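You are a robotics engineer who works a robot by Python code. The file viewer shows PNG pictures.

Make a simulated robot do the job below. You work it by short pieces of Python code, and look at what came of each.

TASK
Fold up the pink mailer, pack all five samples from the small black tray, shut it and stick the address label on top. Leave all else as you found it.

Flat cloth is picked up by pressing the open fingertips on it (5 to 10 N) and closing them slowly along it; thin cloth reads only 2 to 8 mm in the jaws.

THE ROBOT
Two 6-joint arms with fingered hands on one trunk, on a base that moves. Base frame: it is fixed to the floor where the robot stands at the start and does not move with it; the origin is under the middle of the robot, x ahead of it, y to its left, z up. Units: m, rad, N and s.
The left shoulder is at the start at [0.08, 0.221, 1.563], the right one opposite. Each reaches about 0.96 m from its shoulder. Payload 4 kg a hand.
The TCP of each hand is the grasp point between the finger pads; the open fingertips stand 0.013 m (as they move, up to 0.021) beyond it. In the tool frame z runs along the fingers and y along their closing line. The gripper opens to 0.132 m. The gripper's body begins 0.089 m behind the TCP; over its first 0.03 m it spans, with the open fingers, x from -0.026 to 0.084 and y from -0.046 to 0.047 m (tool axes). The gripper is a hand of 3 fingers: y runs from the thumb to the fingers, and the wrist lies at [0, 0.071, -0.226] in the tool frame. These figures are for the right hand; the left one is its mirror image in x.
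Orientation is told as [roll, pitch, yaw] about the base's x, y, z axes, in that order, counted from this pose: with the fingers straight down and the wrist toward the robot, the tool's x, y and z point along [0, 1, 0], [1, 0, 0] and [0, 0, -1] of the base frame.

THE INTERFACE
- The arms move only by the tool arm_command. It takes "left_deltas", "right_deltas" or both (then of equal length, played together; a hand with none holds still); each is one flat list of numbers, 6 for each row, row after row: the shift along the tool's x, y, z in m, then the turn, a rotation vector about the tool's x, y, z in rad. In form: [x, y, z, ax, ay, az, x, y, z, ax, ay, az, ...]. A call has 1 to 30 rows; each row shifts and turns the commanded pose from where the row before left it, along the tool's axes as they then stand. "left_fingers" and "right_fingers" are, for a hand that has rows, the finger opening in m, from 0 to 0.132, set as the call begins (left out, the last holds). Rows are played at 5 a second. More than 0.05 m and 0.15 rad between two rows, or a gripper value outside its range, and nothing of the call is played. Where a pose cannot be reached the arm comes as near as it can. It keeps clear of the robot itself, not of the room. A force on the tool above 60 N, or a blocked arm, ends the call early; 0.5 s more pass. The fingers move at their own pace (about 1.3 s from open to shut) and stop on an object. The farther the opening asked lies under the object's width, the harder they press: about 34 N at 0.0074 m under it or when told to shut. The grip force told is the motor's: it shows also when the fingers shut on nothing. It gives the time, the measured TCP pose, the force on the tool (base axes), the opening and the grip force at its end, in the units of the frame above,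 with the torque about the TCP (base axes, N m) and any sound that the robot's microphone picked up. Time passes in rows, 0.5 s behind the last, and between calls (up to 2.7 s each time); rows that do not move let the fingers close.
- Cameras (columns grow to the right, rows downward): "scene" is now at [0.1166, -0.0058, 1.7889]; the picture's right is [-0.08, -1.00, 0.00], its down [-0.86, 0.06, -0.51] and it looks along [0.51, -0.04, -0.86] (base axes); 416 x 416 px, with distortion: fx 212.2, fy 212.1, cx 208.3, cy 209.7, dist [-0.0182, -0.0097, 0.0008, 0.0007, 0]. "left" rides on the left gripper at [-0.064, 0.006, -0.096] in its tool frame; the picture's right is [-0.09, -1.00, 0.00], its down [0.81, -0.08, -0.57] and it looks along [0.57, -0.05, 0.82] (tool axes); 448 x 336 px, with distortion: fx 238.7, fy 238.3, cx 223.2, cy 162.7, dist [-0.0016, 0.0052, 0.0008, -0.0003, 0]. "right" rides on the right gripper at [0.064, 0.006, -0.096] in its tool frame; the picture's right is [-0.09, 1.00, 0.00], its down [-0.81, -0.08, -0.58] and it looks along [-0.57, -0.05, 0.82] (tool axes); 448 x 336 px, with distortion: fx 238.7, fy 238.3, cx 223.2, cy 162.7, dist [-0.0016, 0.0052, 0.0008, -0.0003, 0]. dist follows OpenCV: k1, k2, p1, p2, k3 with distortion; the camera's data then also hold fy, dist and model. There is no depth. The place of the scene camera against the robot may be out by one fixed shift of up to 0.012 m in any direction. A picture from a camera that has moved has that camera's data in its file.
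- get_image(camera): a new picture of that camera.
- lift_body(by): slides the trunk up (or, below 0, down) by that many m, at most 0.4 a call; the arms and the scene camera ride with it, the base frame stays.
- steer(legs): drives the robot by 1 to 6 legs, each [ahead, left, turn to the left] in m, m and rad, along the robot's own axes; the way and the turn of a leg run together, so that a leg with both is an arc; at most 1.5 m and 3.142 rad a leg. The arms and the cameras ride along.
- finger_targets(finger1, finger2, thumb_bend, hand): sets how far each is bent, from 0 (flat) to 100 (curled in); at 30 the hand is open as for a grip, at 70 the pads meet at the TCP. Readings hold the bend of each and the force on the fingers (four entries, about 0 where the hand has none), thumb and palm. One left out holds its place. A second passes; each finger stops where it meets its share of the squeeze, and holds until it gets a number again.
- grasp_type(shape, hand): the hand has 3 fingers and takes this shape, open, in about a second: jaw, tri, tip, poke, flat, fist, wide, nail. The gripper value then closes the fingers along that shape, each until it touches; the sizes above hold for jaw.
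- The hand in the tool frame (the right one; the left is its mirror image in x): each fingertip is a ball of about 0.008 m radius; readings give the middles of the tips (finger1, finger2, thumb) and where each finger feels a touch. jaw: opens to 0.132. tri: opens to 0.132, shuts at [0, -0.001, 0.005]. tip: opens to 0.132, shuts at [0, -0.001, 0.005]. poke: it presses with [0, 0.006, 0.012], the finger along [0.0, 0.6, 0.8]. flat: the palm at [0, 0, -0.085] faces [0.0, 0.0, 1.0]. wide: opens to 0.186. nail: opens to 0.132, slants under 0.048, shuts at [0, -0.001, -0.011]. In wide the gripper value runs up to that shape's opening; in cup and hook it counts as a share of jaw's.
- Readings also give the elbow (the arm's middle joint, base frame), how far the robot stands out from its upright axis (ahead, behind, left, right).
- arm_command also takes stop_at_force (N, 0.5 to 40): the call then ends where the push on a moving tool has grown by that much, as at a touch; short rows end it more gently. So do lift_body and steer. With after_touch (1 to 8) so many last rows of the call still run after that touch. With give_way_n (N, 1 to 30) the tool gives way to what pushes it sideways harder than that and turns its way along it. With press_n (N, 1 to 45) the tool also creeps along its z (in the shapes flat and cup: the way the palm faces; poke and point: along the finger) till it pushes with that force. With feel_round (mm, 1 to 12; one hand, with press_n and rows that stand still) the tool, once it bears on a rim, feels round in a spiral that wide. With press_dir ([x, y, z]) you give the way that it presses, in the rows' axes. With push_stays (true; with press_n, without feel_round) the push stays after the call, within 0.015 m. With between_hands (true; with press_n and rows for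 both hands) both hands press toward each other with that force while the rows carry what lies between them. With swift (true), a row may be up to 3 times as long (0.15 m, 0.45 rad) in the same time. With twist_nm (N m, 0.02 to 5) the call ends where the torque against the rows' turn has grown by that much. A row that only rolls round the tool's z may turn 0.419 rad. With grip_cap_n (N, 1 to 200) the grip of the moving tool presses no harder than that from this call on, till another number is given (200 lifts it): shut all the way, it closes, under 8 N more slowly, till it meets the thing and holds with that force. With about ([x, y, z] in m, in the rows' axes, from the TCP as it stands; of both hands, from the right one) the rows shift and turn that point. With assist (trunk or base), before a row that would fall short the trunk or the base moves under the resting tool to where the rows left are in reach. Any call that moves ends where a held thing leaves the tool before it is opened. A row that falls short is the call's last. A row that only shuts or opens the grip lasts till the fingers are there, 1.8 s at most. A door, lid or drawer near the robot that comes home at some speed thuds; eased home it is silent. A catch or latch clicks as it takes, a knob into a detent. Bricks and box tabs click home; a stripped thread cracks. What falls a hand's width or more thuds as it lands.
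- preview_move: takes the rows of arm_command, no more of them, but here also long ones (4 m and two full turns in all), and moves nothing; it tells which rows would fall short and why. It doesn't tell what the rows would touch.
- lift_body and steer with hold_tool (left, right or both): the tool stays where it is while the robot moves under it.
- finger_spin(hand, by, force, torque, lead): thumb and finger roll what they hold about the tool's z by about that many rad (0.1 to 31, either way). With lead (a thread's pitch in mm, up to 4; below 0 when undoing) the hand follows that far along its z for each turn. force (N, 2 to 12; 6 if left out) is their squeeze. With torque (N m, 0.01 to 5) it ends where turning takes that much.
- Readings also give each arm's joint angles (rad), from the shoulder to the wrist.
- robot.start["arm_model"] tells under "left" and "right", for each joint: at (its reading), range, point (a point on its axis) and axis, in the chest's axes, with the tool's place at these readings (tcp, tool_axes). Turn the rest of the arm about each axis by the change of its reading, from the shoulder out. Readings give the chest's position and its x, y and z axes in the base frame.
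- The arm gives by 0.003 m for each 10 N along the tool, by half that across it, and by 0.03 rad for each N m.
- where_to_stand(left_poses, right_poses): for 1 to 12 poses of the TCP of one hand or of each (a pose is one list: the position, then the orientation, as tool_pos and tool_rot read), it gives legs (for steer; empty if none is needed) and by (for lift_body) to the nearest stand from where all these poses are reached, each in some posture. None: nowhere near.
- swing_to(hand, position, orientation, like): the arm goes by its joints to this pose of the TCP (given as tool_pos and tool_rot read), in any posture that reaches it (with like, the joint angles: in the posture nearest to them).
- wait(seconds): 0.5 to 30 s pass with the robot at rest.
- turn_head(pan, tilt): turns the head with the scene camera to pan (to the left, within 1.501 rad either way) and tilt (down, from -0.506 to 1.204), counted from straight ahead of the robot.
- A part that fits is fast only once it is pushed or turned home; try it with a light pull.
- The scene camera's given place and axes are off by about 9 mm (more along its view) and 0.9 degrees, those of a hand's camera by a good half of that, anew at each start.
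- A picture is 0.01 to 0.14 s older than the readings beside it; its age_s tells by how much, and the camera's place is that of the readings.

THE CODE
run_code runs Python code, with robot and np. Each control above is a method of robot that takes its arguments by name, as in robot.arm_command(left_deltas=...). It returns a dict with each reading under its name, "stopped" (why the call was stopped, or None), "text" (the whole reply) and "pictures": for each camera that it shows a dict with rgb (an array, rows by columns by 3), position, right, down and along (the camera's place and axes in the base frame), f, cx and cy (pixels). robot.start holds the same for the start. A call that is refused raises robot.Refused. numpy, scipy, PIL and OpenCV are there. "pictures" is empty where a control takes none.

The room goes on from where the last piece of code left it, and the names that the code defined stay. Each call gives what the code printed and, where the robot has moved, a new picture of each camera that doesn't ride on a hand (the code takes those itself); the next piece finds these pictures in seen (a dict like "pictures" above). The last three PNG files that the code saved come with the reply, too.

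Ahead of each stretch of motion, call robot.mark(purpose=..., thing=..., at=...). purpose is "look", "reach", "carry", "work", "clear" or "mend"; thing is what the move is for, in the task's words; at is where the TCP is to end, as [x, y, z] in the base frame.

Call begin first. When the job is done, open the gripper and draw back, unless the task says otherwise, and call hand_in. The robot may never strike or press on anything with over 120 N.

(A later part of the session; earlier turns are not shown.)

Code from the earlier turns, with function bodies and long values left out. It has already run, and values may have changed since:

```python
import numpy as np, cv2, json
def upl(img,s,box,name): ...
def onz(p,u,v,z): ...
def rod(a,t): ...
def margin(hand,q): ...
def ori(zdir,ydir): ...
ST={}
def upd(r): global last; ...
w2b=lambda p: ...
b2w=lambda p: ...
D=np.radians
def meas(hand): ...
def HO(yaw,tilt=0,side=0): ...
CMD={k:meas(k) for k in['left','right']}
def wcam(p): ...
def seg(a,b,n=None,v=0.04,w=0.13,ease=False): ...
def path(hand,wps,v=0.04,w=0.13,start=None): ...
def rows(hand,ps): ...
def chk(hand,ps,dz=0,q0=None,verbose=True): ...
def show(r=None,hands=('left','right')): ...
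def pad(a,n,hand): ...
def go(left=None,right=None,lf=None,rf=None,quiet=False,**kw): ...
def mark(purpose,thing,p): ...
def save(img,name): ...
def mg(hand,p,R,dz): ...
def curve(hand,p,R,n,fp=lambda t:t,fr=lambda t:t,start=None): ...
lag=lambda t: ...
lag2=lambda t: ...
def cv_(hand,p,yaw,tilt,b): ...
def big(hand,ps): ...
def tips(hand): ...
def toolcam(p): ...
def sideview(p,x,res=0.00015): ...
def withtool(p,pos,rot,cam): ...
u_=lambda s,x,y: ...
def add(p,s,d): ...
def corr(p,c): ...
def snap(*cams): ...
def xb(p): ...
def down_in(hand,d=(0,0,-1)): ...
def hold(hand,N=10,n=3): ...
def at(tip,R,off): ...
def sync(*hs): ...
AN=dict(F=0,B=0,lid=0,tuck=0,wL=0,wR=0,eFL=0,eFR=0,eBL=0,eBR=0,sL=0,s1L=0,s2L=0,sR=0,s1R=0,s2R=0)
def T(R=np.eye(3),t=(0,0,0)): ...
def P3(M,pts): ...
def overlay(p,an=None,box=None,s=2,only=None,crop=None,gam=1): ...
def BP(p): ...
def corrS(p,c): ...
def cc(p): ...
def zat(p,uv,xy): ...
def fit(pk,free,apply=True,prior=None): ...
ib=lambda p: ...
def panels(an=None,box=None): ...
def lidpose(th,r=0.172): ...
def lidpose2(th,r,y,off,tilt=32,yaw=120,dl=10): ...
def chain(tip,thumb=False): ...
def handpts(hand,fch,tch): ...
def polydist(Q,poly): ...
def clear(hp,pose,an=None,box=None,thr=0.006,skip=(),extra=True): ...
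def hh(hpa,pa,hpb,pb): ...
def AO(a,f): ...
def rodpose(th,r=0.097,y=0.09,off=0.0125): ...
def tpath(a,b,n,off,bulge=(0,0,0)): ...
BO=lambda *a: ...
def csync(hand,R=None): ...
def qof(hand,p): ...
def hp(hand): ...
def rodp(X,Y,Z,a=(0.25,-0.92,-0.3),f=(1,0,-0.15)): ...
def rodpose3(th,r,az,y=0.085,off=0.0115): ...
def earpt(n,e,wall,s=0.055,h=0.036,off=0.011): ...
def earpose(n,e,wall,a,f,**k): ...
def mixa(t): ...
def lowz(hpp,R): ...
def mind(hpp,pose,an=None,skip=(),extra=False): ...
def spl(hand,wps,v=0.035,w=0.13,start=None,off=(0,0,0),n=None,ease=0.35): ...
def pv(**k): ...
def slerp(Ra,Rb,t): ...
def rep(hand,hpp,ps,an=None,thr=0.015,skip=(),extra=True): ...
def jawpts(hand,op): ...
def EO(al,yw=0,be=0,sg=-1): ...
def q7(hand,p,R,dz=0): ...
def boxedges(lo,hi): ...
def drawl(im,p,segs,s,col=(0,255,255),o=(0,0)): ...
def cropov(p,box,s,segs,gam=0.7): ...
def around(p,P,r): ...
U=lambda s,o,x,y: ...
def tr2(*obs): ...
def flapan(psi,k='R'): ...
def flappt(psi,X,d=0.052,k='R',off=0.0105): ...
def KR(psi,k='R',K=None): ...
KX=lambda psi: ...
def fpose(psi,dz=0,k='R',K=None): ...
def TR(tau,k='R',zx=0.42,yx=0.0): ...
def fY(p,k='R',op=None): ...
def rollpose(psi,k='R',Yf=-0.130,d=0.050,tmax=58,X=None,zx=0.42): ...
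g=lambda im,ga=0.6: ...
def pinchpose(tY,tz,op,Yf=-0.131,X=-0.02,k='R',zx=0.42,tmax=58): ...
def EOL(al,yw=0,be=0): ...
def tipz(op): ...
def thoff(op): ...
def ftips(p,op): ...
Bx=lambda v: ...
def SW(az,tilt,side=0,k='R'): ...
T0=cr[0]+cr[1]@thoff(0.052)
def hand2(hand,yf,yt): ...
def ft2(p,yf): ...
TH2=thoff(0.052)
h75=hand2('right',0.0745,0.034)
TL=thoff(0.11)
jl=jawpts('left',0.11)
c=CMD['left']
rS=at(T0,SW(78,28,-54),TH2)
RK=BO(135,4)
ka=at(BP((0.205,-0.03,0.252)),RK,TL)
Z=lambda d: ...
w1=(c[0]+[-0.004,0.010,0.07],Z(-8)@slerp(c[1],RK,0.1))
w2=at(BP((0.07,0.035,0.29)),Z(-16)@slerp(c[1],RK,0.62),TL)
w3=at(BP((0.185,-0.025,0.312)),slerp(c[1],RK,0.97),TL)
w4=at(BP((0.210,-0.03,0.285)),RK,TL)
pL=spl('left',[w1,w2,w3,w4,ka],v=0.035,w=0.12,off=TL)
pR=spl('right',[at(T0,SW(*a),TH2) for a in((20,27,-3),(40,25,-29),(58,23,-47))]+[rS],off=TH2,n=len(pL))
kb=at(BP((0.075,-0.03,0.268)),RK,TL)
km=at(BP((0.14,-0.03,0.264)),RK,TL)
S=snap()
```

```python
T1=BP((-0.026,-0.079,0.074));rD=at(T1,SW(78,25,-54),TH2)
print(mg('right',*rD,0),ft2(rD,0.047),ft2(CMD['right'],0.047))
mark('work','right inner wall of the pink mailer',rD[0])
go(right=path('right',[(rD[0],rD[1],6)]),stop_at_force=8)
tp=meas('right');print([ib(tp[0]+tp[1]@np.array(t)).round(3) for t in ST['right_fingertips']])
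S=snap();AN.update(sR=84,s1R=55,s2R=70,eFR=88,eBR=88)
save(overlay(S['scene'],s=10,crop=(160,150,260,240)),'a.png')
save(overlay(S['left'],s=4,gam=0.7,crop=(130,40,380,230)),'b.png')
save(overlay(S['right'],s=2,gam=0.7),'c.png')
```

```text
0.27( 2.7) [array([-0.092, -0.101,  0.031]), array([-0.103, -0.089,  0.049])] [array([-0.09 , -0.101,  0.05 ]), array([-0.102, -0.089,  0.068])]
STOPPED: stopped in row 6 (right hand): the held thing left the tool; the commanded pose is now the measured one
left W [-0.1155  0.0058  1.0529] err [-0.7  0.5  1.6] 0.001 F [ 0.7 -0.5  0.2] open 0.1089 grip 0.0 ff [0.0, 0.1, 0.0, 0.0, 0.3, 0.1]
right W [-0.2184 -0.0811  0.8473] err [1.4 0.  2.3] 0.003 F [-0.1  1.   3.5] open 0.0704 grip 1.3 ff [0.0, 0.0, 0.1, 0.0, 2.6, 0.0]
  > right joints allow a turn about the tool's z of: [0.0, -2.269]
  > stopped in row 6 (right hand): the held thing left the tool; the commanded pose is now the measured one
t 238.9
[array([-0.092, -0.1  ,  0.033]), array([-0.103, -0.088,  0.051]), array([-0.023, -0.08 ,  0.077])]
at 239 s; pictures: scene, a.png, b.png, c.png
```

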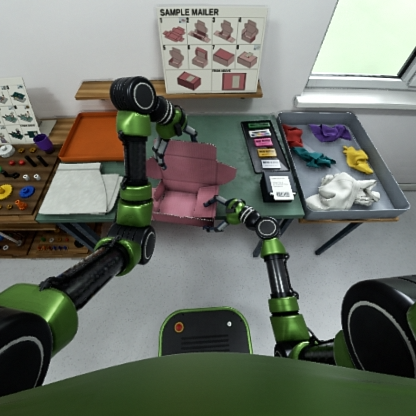

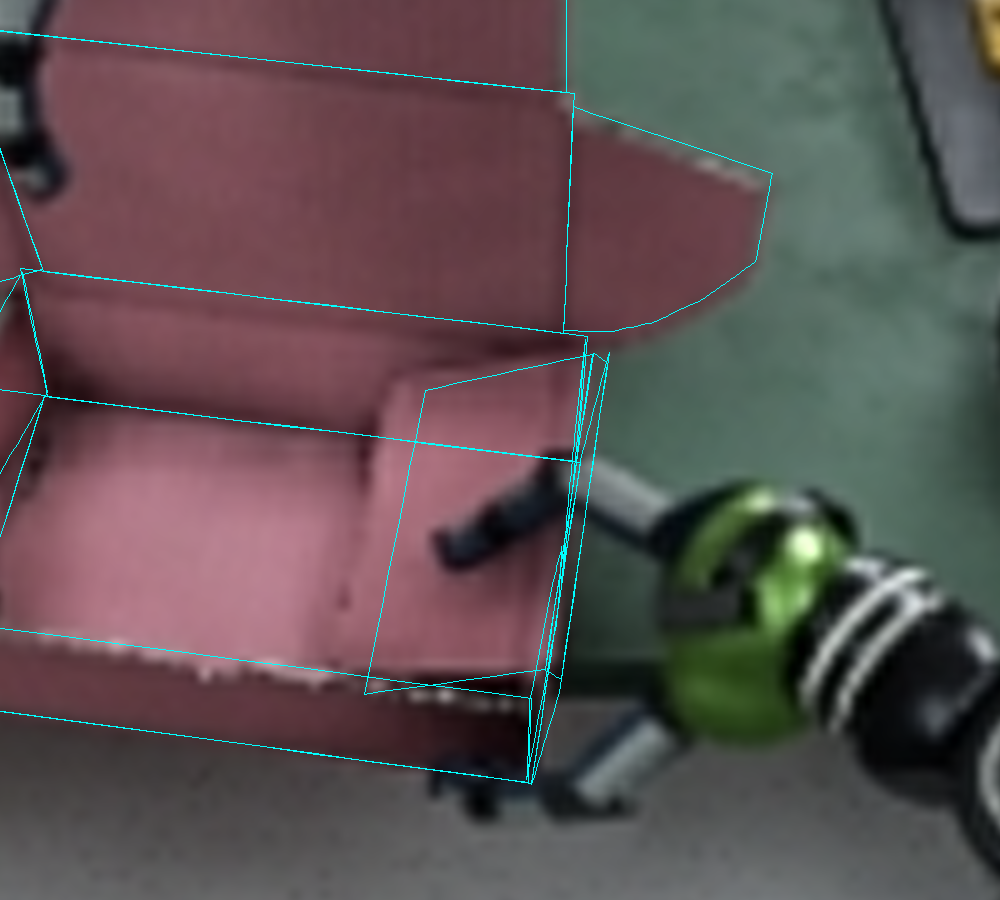

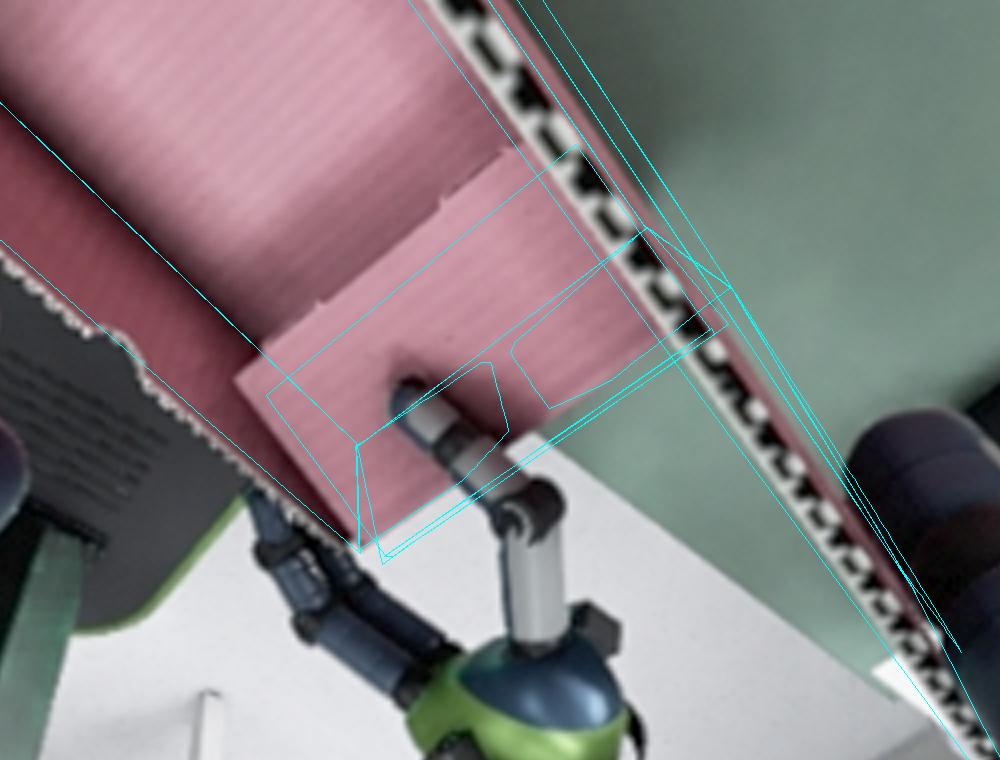

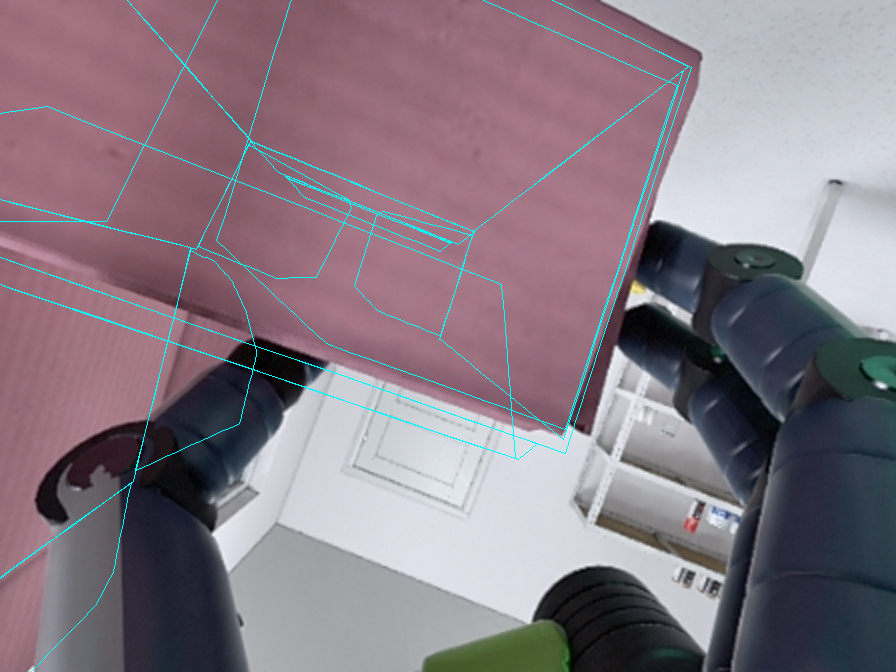

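```python
AN.update(sR=90,s1R=50,s2R=65,F=88)
csync('right');print(ib(CMD['right'][0]+CMD['right'][1]@TH2))
T2=BP((-0.022,-0.080,0.072))
wp=[at(T1+(T2-T1)*t,SW(*a),TH2) for t,a in((0.2,(58,22,-46)),(0.4,(40,22,-28)),(0.7,(20,22,-2)))]+[at(T2,TR(20),TH2)]
pR=spl('right',wp,off=TH2,w=0.125)
print(len(pR));rep('right',h75,pR,thr=0.01,skip=('s2R',));print(pv(right=pR),[hh(jl,meas('left'),h75,b) for b in pR[::4]],ib(pR[-1][0]))
mark('reach','right double wall of the pink mailer',pR[-1][0])
upd(robot.finger_targets(finger1=32,finger2=32,hand='right'))
go(right=pR)
tp=meas('right');print([ib(tp[0]+tp[1]@np.array(t)).round(3) for t in ST['right_fingertips']])
S=snap()
save(overlay(S['scene'],s=10,crop=(160,150,260,240)),'a.png')
save(overlay(S['left'],s=4,gam=0.7,crop=(130,40,380,230)),'b.png')
save(overlay(S['right'],s=2,gam=0.7),'c.png')
```

```text
[-0.026  -0.0785  0.0746]
16
0 [-0.056 -0.092  0.063] ['s1R/thm 6']
1 [-0.054 -0.095  0.063] ['s1R/thm 7']
2 [-0.053 -0.098  0.064] ['s1R/thm 9']
right n 16 min margin 0.27 at 0 max step 0.11 q end [-0.13 -0.13  0.    2.05  0.85 -1.15  1.79]
{'right': 'ok'} ['thd-thp 187', 'thd-palm 168', 'thd-palm 145', 'thd-palm 155'] [-0.0243 -0.1136  0.065 ]
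left W [-0.1156  0.0058  1.053 ] err [-0.8  0.5  1.7] 0.001 F [ 0.5 -0.2 -0.1] open 0.1075 grip 0.1 ff [0.0, 0.0, 0.1, 0.1, 0.3, 0.1]
right W [-0.1919 -0.1103  0.8473] err [ 0.6  0.1 -0.2] 0.004 F [0.1 0.5 2.9] open 0.0924 grip 1.2 ff [0.0, 0.0, 0.1, 0.0, 2.5, 0.0]
  > right joints allow a turn about the tool's z of: [0.873, -1.222]
t 243.8
[array([-0.011, -0.179,  0.041]), array([-0.032, -0.176,  0.032]), array([-0.022, -0.079,  0.074])]
at 244 s; pictures: scene, a.png, b.png, c.png
```

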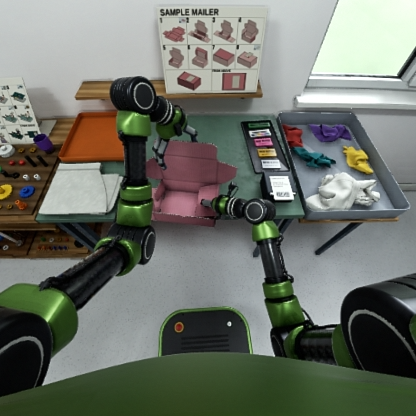

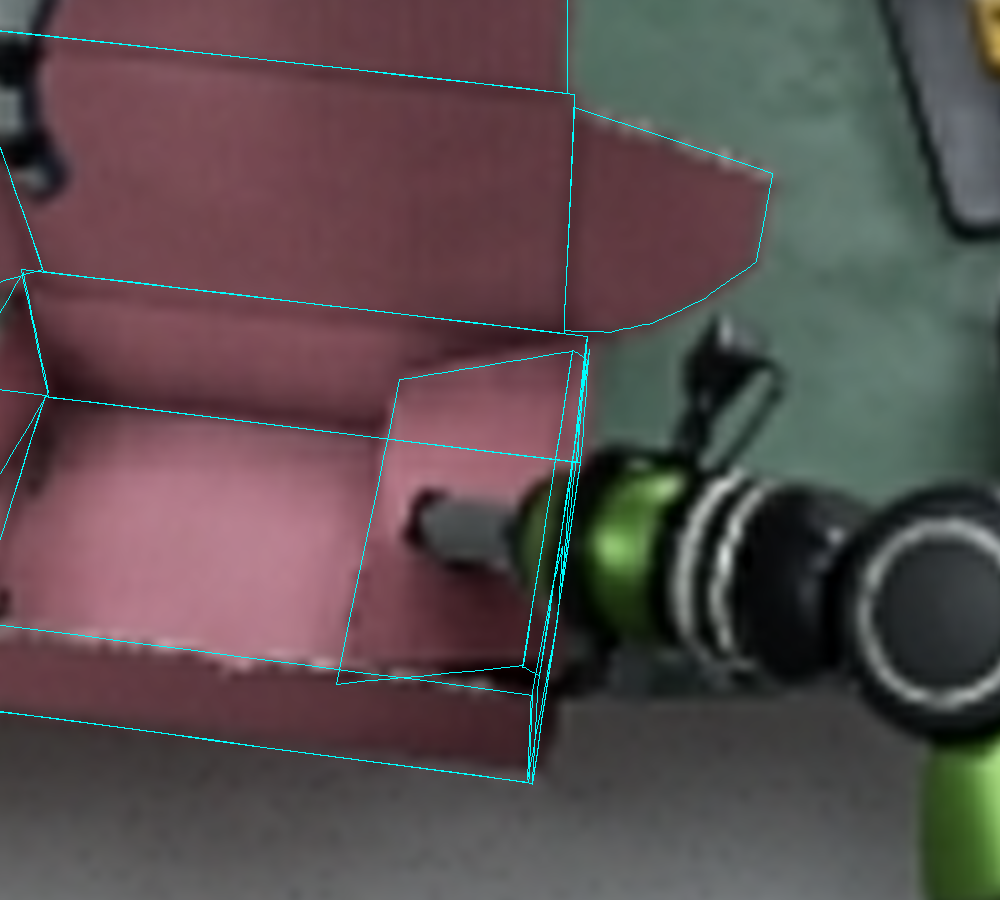

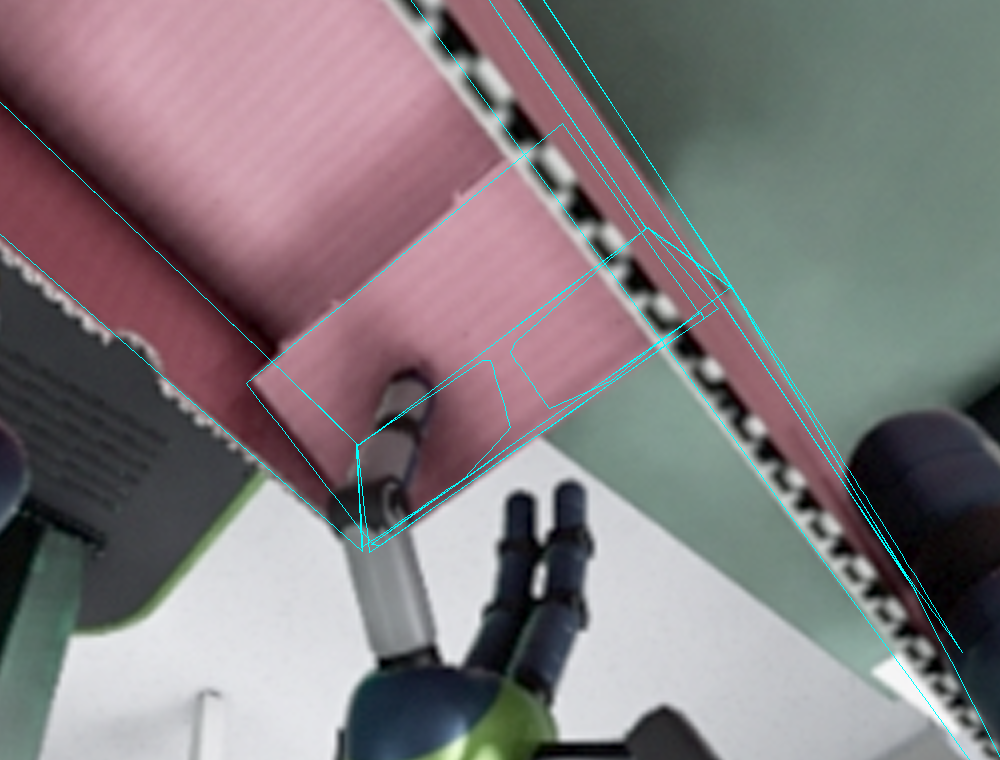

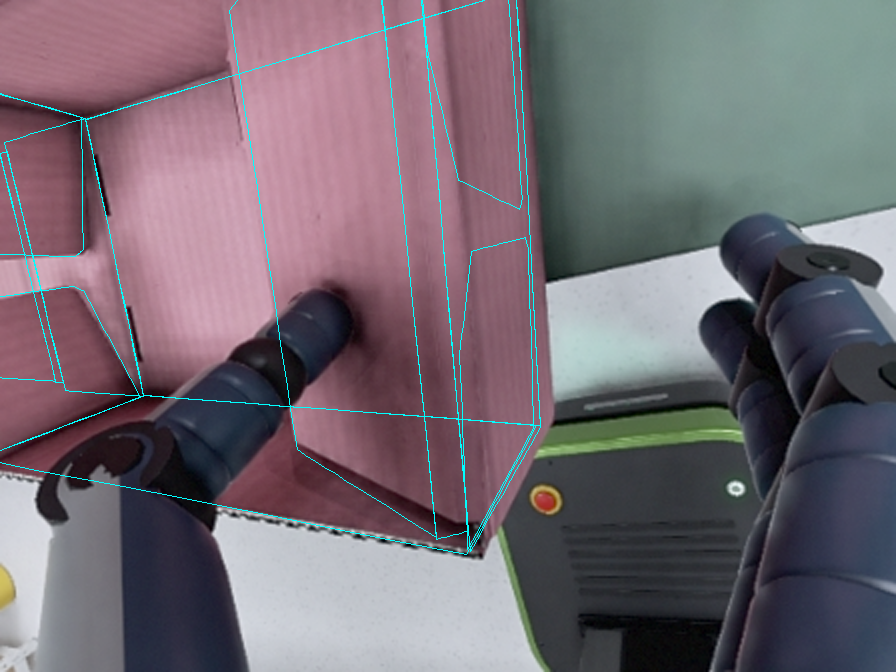

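```python
p3,tau=pinchpose(-0.080,0.070,0.036,Yf=-0.1308,X=-0.02);print(tau,ib(p3[0]))
p4=(BP((-0.014,-0.1048,0.036)),TR(0))
pR=path('right',[(p3[0],p3[1],3),(p3[0],p3[1],4),(p4[0],p4[1],8)])
rep('right',jawpts('right',0.036),pR[5:],thr=0.012,skip=('s2R','sR','eFR','eBR','s1R'))
mark('work','right inner wall of the pink mailer',p4[0])
go(right=pR,rf=0.036,grip_cap_n=15,stop_at_force=10)
tp=meas('right');print([ib(tp[0]+tp[1]@np.array(t)).round(3) for t in ST['right_fingertips']])
S=snap();AN.update(sR=90,s1R=70,s2R=85,B=88)
save(overlay(S['scene'],s=10,crop=(160,150,260,240)),'a.png')
save(overlay(S['left'],s=4,gam=0.7,crop=(130,40,380,230)),'b.png')
save(overlay(S['right'],s=2,gam=0.7),'c.png')
```

```text
7.964846386525468 [-0.0221 -0.1064  0.0709]
right n 10 min margin 0.50 at 0 max step 0.28 q end [-0.32 -0.02  0.    1.96  0.43 -1.25  1.95]
left W [-0.1154  0.0061  1.0529] err [-0.7  0.8  1.6] 0.001 F [-0.1 -1.4 -0.9] open 0.109 grip 0.1 ff [0.1, 0.0, 0.0, 0.0, 0.2, 0.0]
right W [-0.1792 -0.1037  0.819 ] err [1.6 0.1 0.5] 0.009 F [-0.3  1.9  3.1] open 0.0329 grip 0.2 ff [0.0, 0.4, 0.1, 0.0, 2.3, 0.0]
  > right joints allow a turn about the tool's z of: [0.698, -1.047]
t 247.2
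[array([ 0.001, -0.129,  0.038]), array([-0.021, -0.128,  0.027]), array([-0.011, -0.079,  0.033])]
at 247 s; pictures: scene, a.png, b.png, c.png
```

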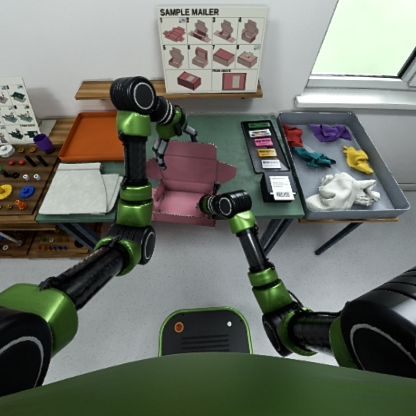

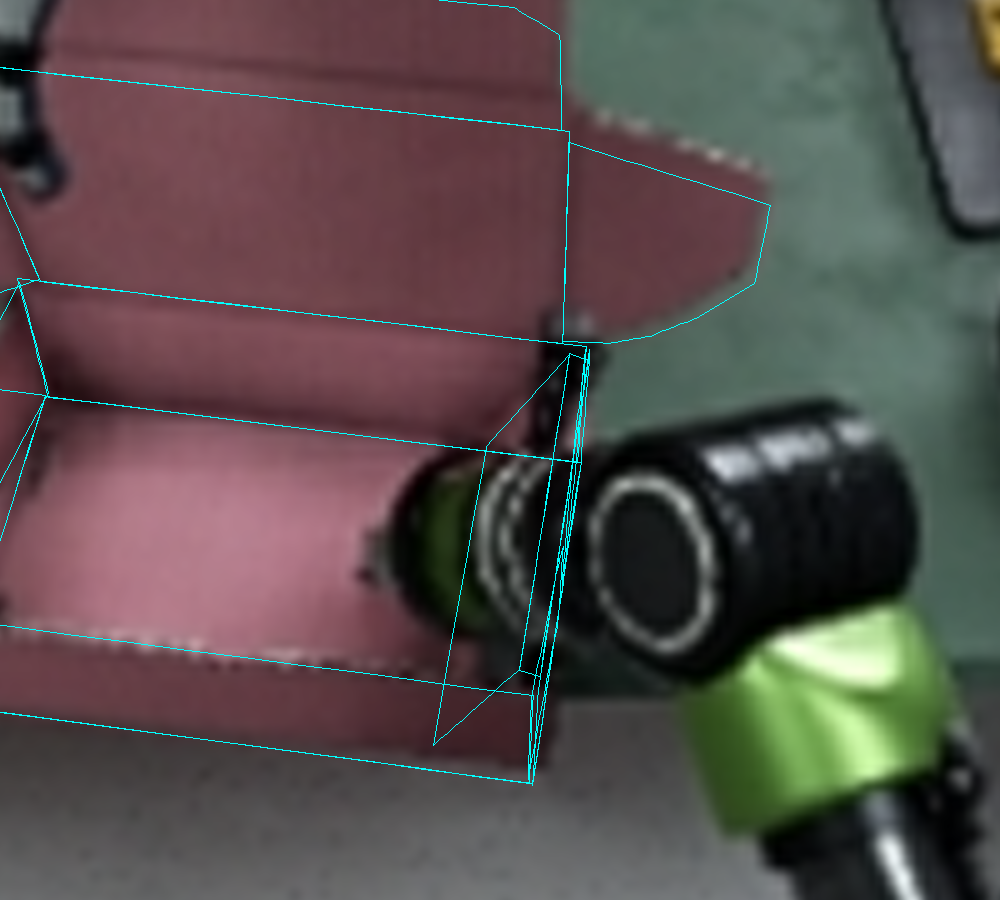

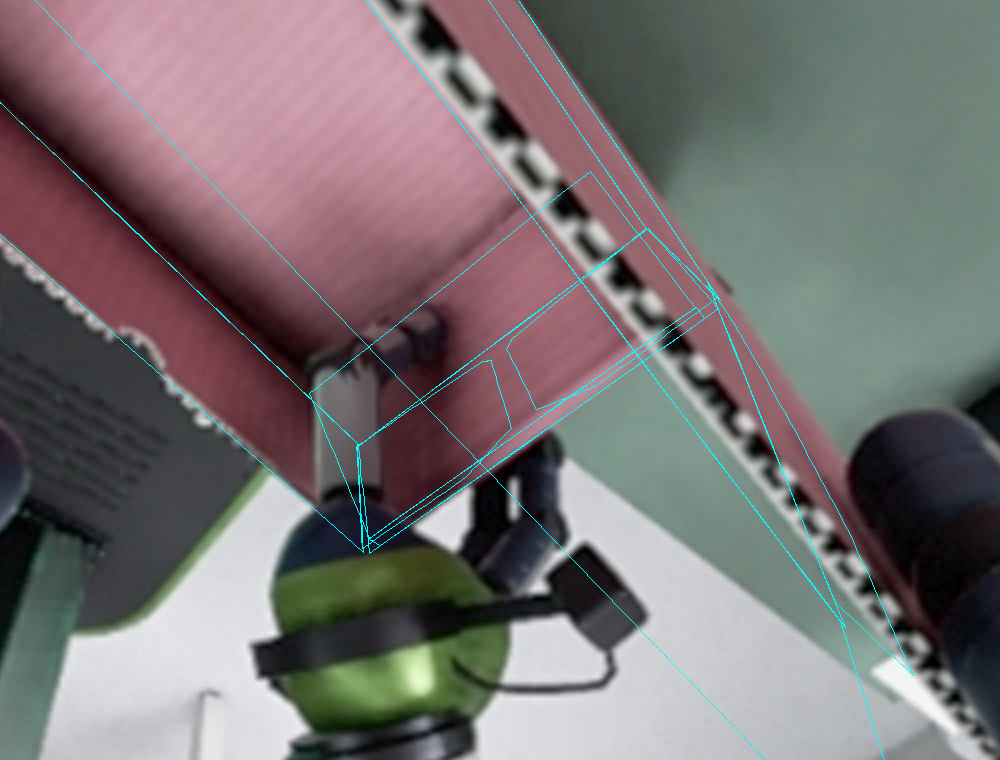

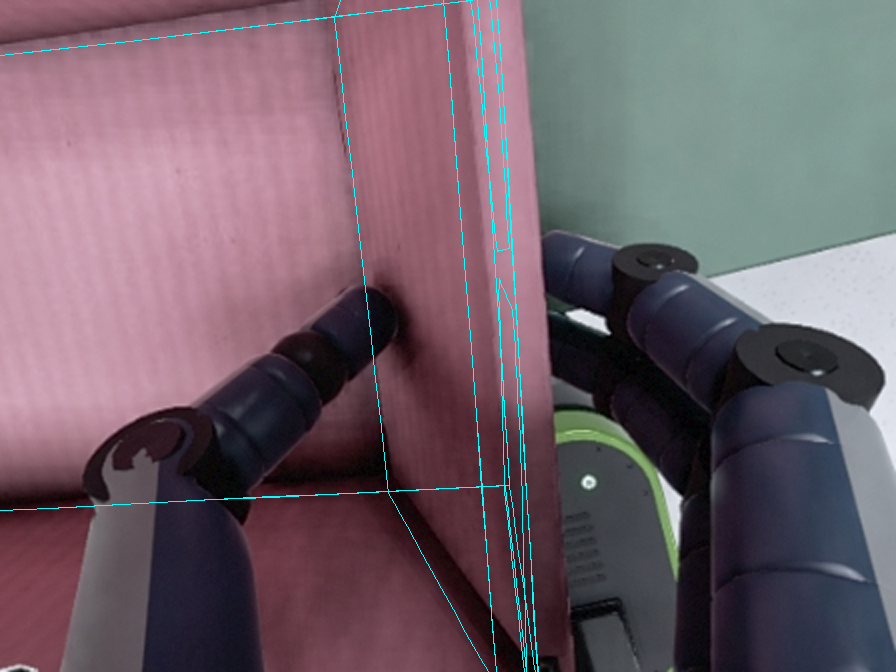

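```python
p5=(BP((-0.012,-0.1142,0.034)),TR(0))
go(right=path('right',[(p5[0],p5[1],6)])+[p5]*6,rf=0.0,grip_cap_n=22)
print(last['text'][-600:])
tp=meas('right');print([ib(tp[0]+tp[1]@np.array(t)).round(3) for t in ST['right_fingertips']])
S=snap();AN.update(sR=90,s1R=90,s2R=90)
save(overlay(S['left'],s=4,gam=0.7,crop=(130,40,380,230)),'b.png')
save(g(cv2.resize(S['right']['rgb'],None,fx=2,fy=2,interpolation=cv2.INTER_CUBIC)),'c.png')
```

```text
left W [-0.1154  0.0056  1.053 ] err [-0.6  0.3  1.7] 0.001 F [ 1.5 -0.3 -0.3] open 0.1092 grip 0.1 ff [0.1, 0.0, 0.0, 0.0, 0.3, 0.0]
right W [-0.1784 -0.1141  0.8172] err [ 2.2 -0.7  0.7] 0.005 F [ 0.6 -1.1  1.8] open 0.0221 grip 22.5 ff [7.4, 8.9, 0.0, 0.1, 15.5, 0.0]
  > right joints allow a turn about the tool's z of: [0.698, -1.047]
t 249.7
0045], [-0.0003, -0.0129, 0.0008]]
right_touch: [[0.0117, 0.0095, 0.0033], [-0.0128, 0.0097, 0.0033], [-0.0004, -0.0072, 0.0017]]
right_joint angles: [-0.297, -0.035, 0.0, 1.972, 0.44, -1.258, 1.929]
right_elbow: [-0.0242, 0.0608, 0.9365]
right joints allow a turn about the tool's z of: [0.698, -1.047]
trunk travel left (down, up): [-0.564, 0.276]
robot x, y, heading: [-0.0715, 0.2947, -0.263]
stands out: [0.672, 0.29, 0.305, 0.311]
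chest position: [-0.067, 0.2943, 1.3111]
chest axes: [[0.9659, -0.2591, -0.0024], [0.2591, 0.9659, 0.0002], [0.0022, -0.0008, 1.0]]
head pan, tilt: [-0.075, 1.028]
[array([ 0.002, -0.129,  0.037]), array([-0.018, -0.131,  0.026]), array([-0.01 , -0.102,  0.034])]
at 250 s; pictures: scene, b.png, c.png
```

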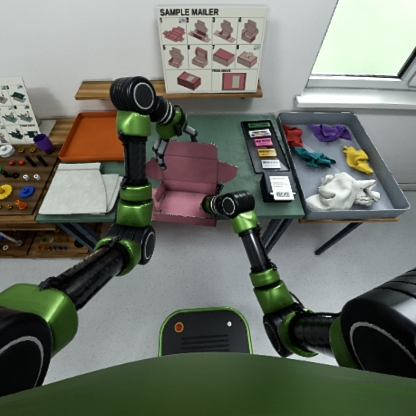

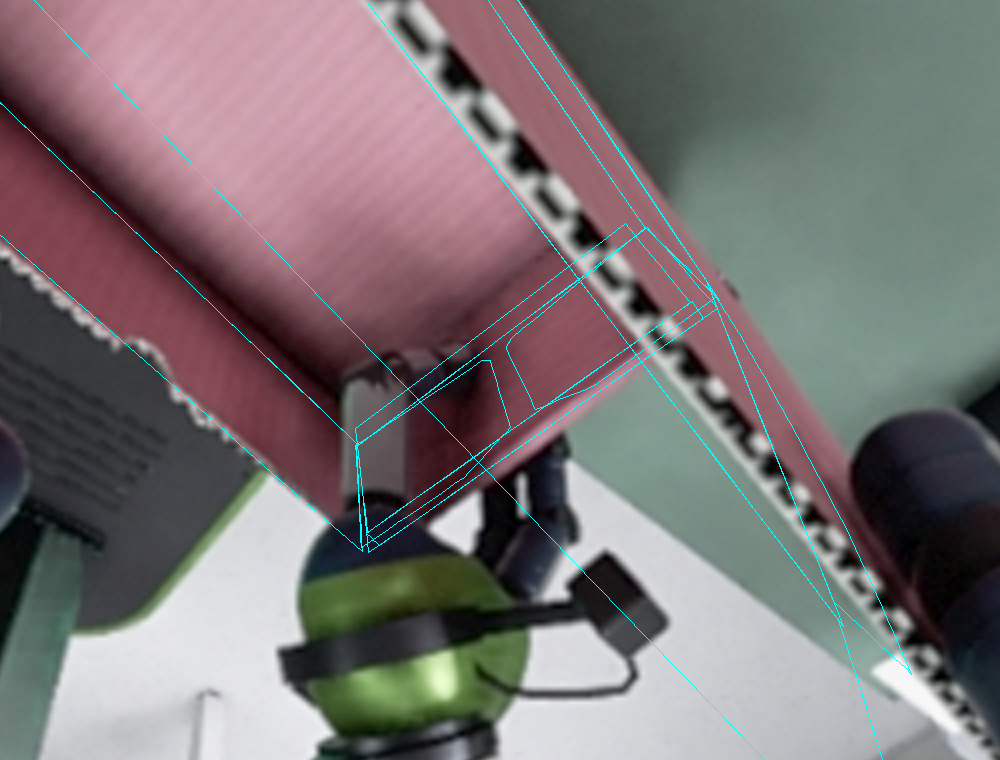

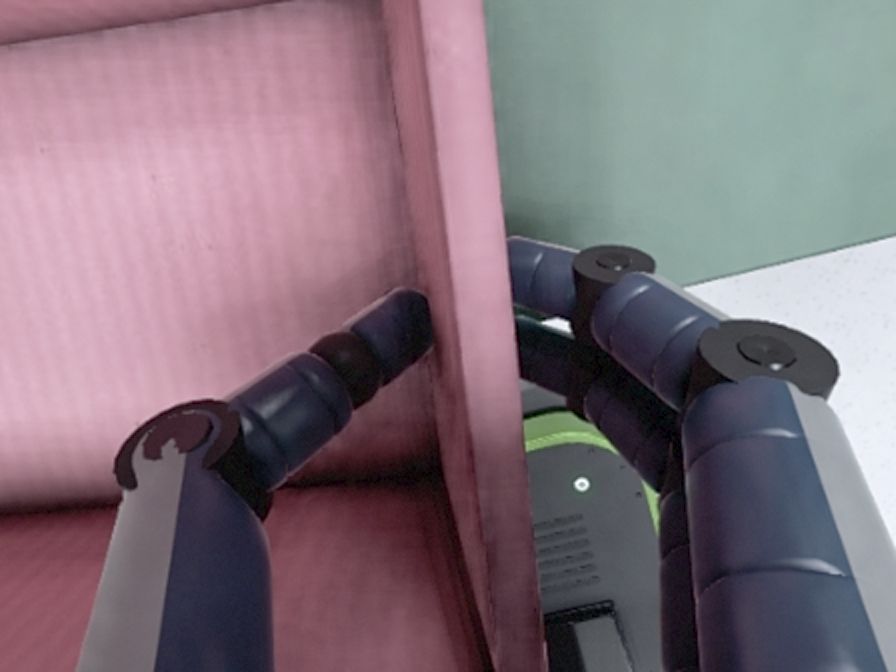

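```python
pr=S['right'];pl=S['left']
for uv in((385,5),(398,150),(443,482),(0,45),(300,0),(0,510),(300,488)):print(uv,ib(onz(pr,*u_(2,*uv),0.7825)).round(4))
for uv in((420,5),(482,5),(490,660),(540,660)):print('top',uv,ib(onz(pr,*u_(2,*uv),0.7825+0.081)).round(4))
for uv in((548,248),(470,312),(335,395)):print('left',ib(onz(pl,*U(4,(130,40),*uv),0.7825)).round(4))
print([l for l in last['text'].split('\n') if 'sound' in l.lower() or 'click' in l.lower()],[k for k in ST if not k.startswith(('left_','right_'))])
upl(g(pr['rgb'],0.5),6,(160,0,290,140),'a.png')
upl(g(pr['rgb'],0.45),6,(170,190,300,336),'b.png')
```

```text
(385, 5) [ 0.079 -0.1    0.   ]
(398, 150) [ 0.0388 -0.0996  0.    ]
(443, 482) [-0.0711 -0.1038  0.    ]
(0, 45) [0.0807 0.0189 0.    ]
(300, 0) [ 0.0831 -0.0753  0.    ]
(0, 510) [-0.0729  0.0602  0.    ]
(300, 488) [-0.0706 -0.0533  0.    ]
top (420, 5) [ 0.0418 -0.1159  0.081 ]
top (482, 5) [ 0.0409 -0.1241  0.081 ]
top (490, 660) [-0.0608 -0.1181  0.081 ]
top (540, 660) [-0.061  -0.1266  0.081 ]
left [ 0.042  -0.0979  0.    ]
left [ 0.0012 -0.0992  0.    ]
left [-0.0674 -0.091   0.    ]
[] ['stopped', 't', 'trunk travel left (down, up)', 'robot x, y, heading', 'stands out', 'chest position', 'chest axes', 'head pan, tilt', 'arm_model', "left joints allow a turn about the tool's z of", "right joints allow a turn about the tool's z of", 'stopped in row 9 (right hand)', 'stopped in row 8 (left hand)', 'stopped in row 4 (right hand)', 'stopped in row 3 (left hand)', 'stopped in row 5 (left hand)', 'stopped in row 5 (right hand)', 'stopped in row 6 (right hand)']
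at 250 s; pictures: a.png, b.png
```

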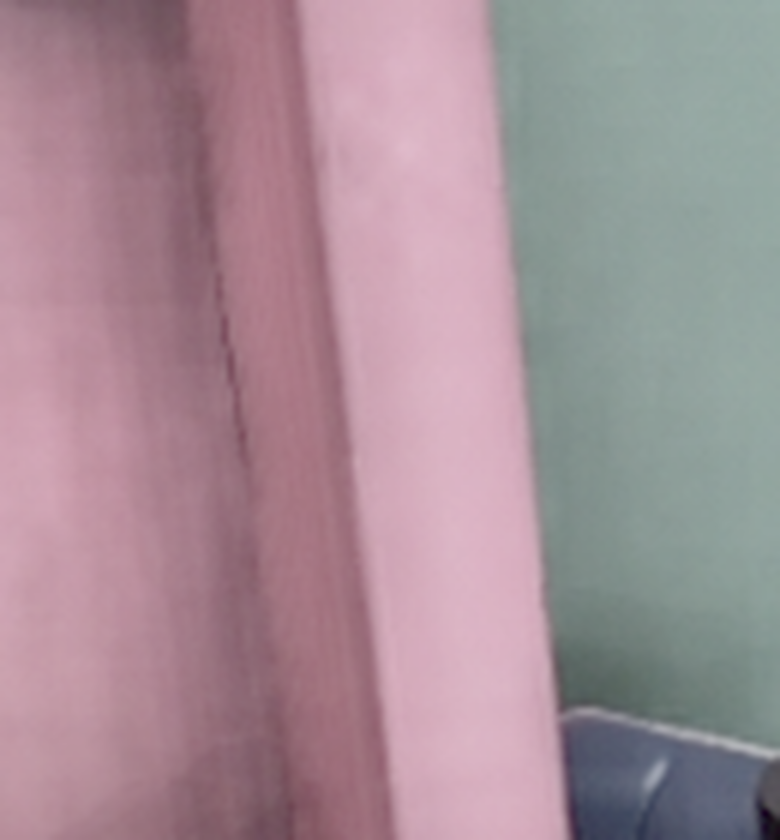

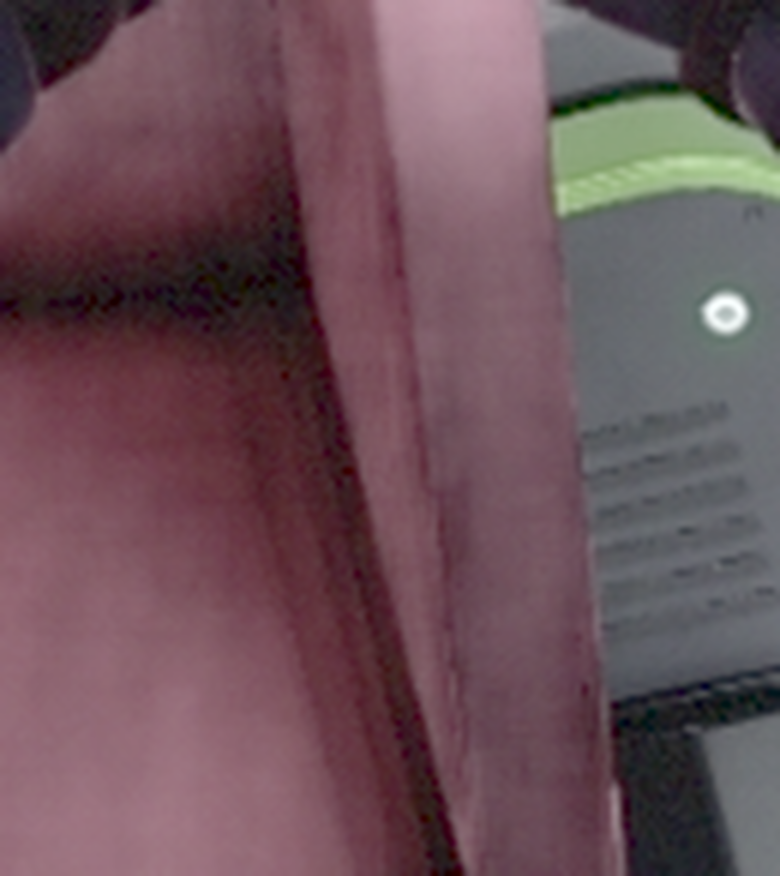

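```python
go(right=[p5]*5,rf=0.0,grip_cap_n=40)
print([l for l in last['text'].split('\n') if 'sound' in l.lower() or 'click' in l.lower()])
tp=meas('right');print([ib(tp[0]+tp[1]@np.array(t)).round(4) for t in ST['right_fingertips']])
S=snap();pr=S['right']
save(overlay(S['left'],s=4,gam=0.7,crop=(130,40,380,230)),'b.png')
save(g(cv2.resize(S['right']['rgb'],None,fx=2,fy=2,interpolation=cv2.INTER_CUBIC)),'c.png')
```

```text
left W [-0.1154  0.0058  1.0529] err [-0.6  0.5  1.6] 0.001 F [ 0.  -0.4 -1. ] open 0.1093 grip 0.2 ff [0.0, 0.1, 0.1, 0.0, 0.3, 0.1]
right W [-0.1786 -0.1137  0.817 ] err [ 2.  -0.4  0.5] 0.006 F [-1.1 -0.9  1.4] open 0.0155 grip 22.8 ff [7.2, 9.5, 0.0, 0.0, 16.0, 0.0]
  > right joints allow a turn about the tool's z of: [0.698, -1.047]
t 251.9
[]
[array([ 0.0019, -0.1243,  0.0382]), array([-0.0193, -0.1252,  0.0264]), array([-0.0094, -0.1045,  0.0334])]
at 252 s; pictures: scene, b.png, c.png
```

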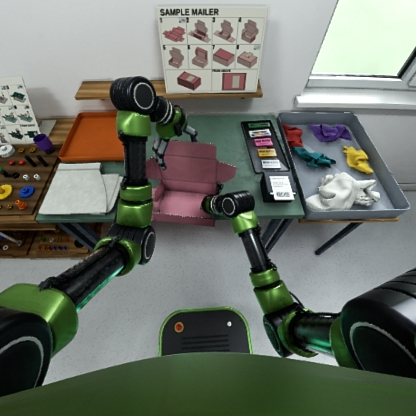

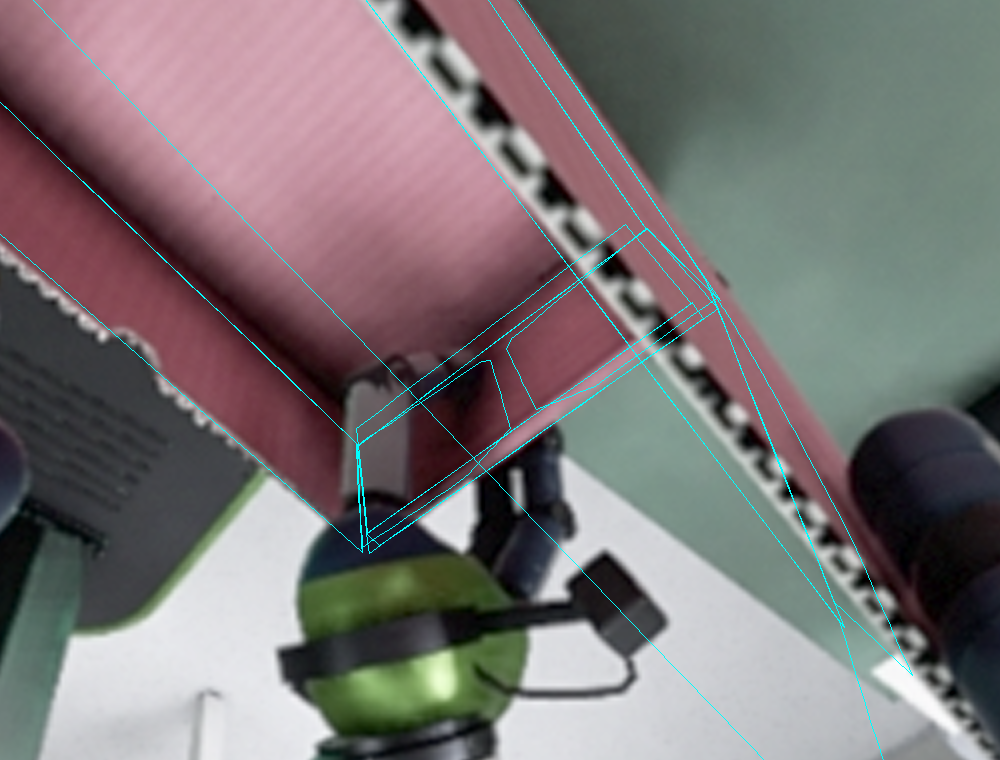

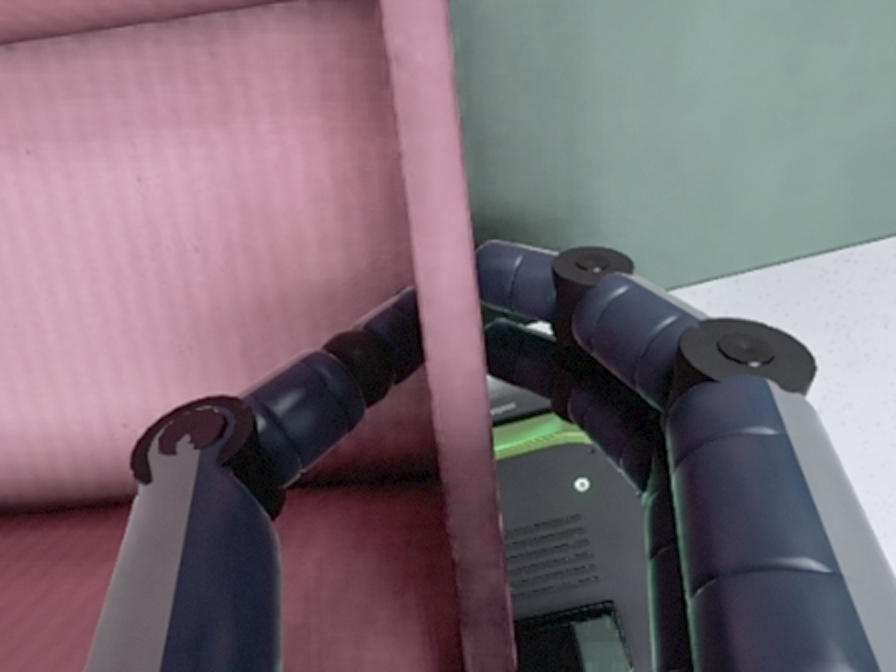

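```python
print(last['text']);print([k for k in last if k not in ST])
pr=S['right'];pl=S['left']
upl(g(pl['rgb'],0.6),10,(200,85,310,185),'a.png')
for uv in((382,5),(447,5),(464,660),(513,660)):print('top',uv,ib(onz(pr,*u_(2,*uv),0.7825+0.081)).round(4))
```

```text
t: 251.9
left_tool_pos: [0.521, 0.1882, 1.0529]
left_tool_rot: [0.001, 0.07, 1.879]
left_contact_force: [-0.1, -0.4, -1.0]
left_mean force: [0.52, 0.14, -0.07]
left_wrist_torque: [-0.02, 0.04, 0.02]
left_opening: 0.1093
left_grip_force: 0.2
left_shape: wide
left_bend: [37.0, 38.0, 37.0]
left_finger forces: [0.0, 0.1, 0.1, 0.0, 0.3, 0.1]
left_fingertips: [[-0.0122, 0.0628, 0.0051], [0.0118, 0.0611, 0.0057], [0.0, -0.063, 0.0041]]
left_touch: [-, -, [0.0067, -0.056, -0.0196]]
left_joint angles: [-0.204, 0.602, 0.0, 1.892, 0.545, -1.854, 2.676]
left_elbow: [0.2822, 0.3766, 1.0236]
right_tool_pos: [0.4265, 0.0915, 0.817]
right_tool_rot: [0.436, -0.001, -2.042]
right_contact_force: [-1.3, -0.6, 1.4]
right_mean force: [-0.83, -0.37, 1.14]
right_wrist_torque: [0.0, -0.03, 0.0]
right_opening: 0.0155
right_grip_force: 22.8
right_shape: wide
right_bend: [70.0, 69.0, 67.0]
right_finger forces: [7.2, 9.5, 0.0, 0.0, 16.0, 0.0]
right_fingertips: [[0.0123, 0.0102, 0.0017], [-0.0119, 0.0109, 0.0034], [0.0001, -0.0097, 0.0013]]
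right_touch: [[0.0108, 0.0054, 0.0024], [-0.0126, 0.0063, 0.0028], [0.0, -0.0044, 0.0013]]
right_joint angles: [-0.297, -0.037, 0.0, 1.972, 0.44, -1.257, 1.927]
right_elbow: [-0.0242, 0.0608, 0.9365]
right joints allow a turn about the tool's z of: [0.698, -1.047]
trunk travel left (down, up): [-0.564, 0.276]
robot x, y, heading: [-0.0716, 0.2947, -0.263]
stands out: [0.672, 0.29, 0.305, 0.311]
chest position: [-0.067, 0.2944, 1.3111]
chest axes: [[0.9659, -0.259, -0.0024], [0.259, 0.9659, 0.0001], [0.0023, -0.0007, 1.0]]
head pan, tilt: [-0.075, 1.028]
['text', 'pictures']
top (382, 5) [ 0.042  -0.1103  0.081 ]
top (447, 5) [ 0.041 -0.119  0.081]
top (464, 660) [-0.0608 -0.1133  0.081 ]
top (513, 660) [-0.061  -0.1217  0.081 ]
at 252 s; pictures: a.png
```

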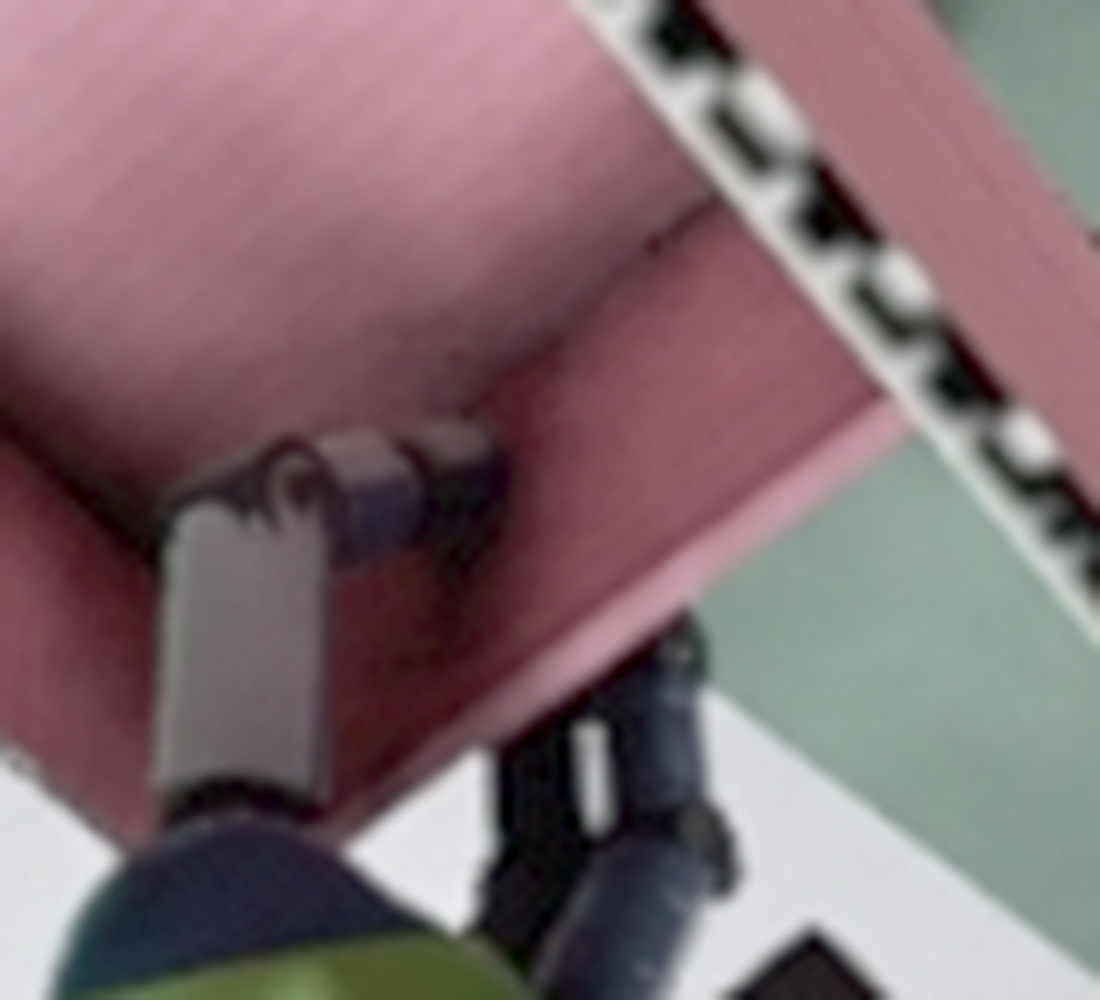

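```python
def snd():
    return [l for l in last['text'].split('\n') if any(w in l.lower() for w in('sound','click','heard'))]
p6=(p5[0]+[0,0,-0.008],p5[1])
go(right=path('right',[(p6[0],p6[1],4)])+[p6]*2,rf=0.0,grip_cap_n=7)
print(snd())
tp=meas('right');print([ib(tp[0]+tp[1]@np.array(t)).round(4) for t in ST['right_fingertips']])
S=snap();pr=S['right'];pl=S['left']
upl(g(pl['rgb'],0.6),10,(200,85,310,185),'a.png')
save(g(cv2.resize(S['right']['rgb'],None,fx=2,fy=2,interpolation=cv2.INTER_CUBIC)),'c.png')
```

```text
left W [-0.1155  0.0056  1.0529] err [-0.7  0.3  1.6] 0.001 F [ 0.5  0.3 -0.2] open 0.1094 grip 0.0 ff [0.1, 0.0, 0.0, 0.1, 0.3, 0.0]
right W [-0.1795 -0.1146  0.8098] err [ 1.1 -1.3  1.3] 0.008 F [-0.2 -2.   4.6] open 0.0131 grip 7.1 ff [1.0, 3.4, 0.1, 0.0, 3.4, 0.0]
  > right joints allow a turn about the tool's z of: [0.698, -1.222]
t 253.3
[]
[array([ 0.0003, -0.1266,  0.0292]), array([-0.02  , -0.1262,  0.0191]), array([-0.0101, -0.1039,  0.0248])]
at 253 s; pictures: scene, a.png, c.png
```

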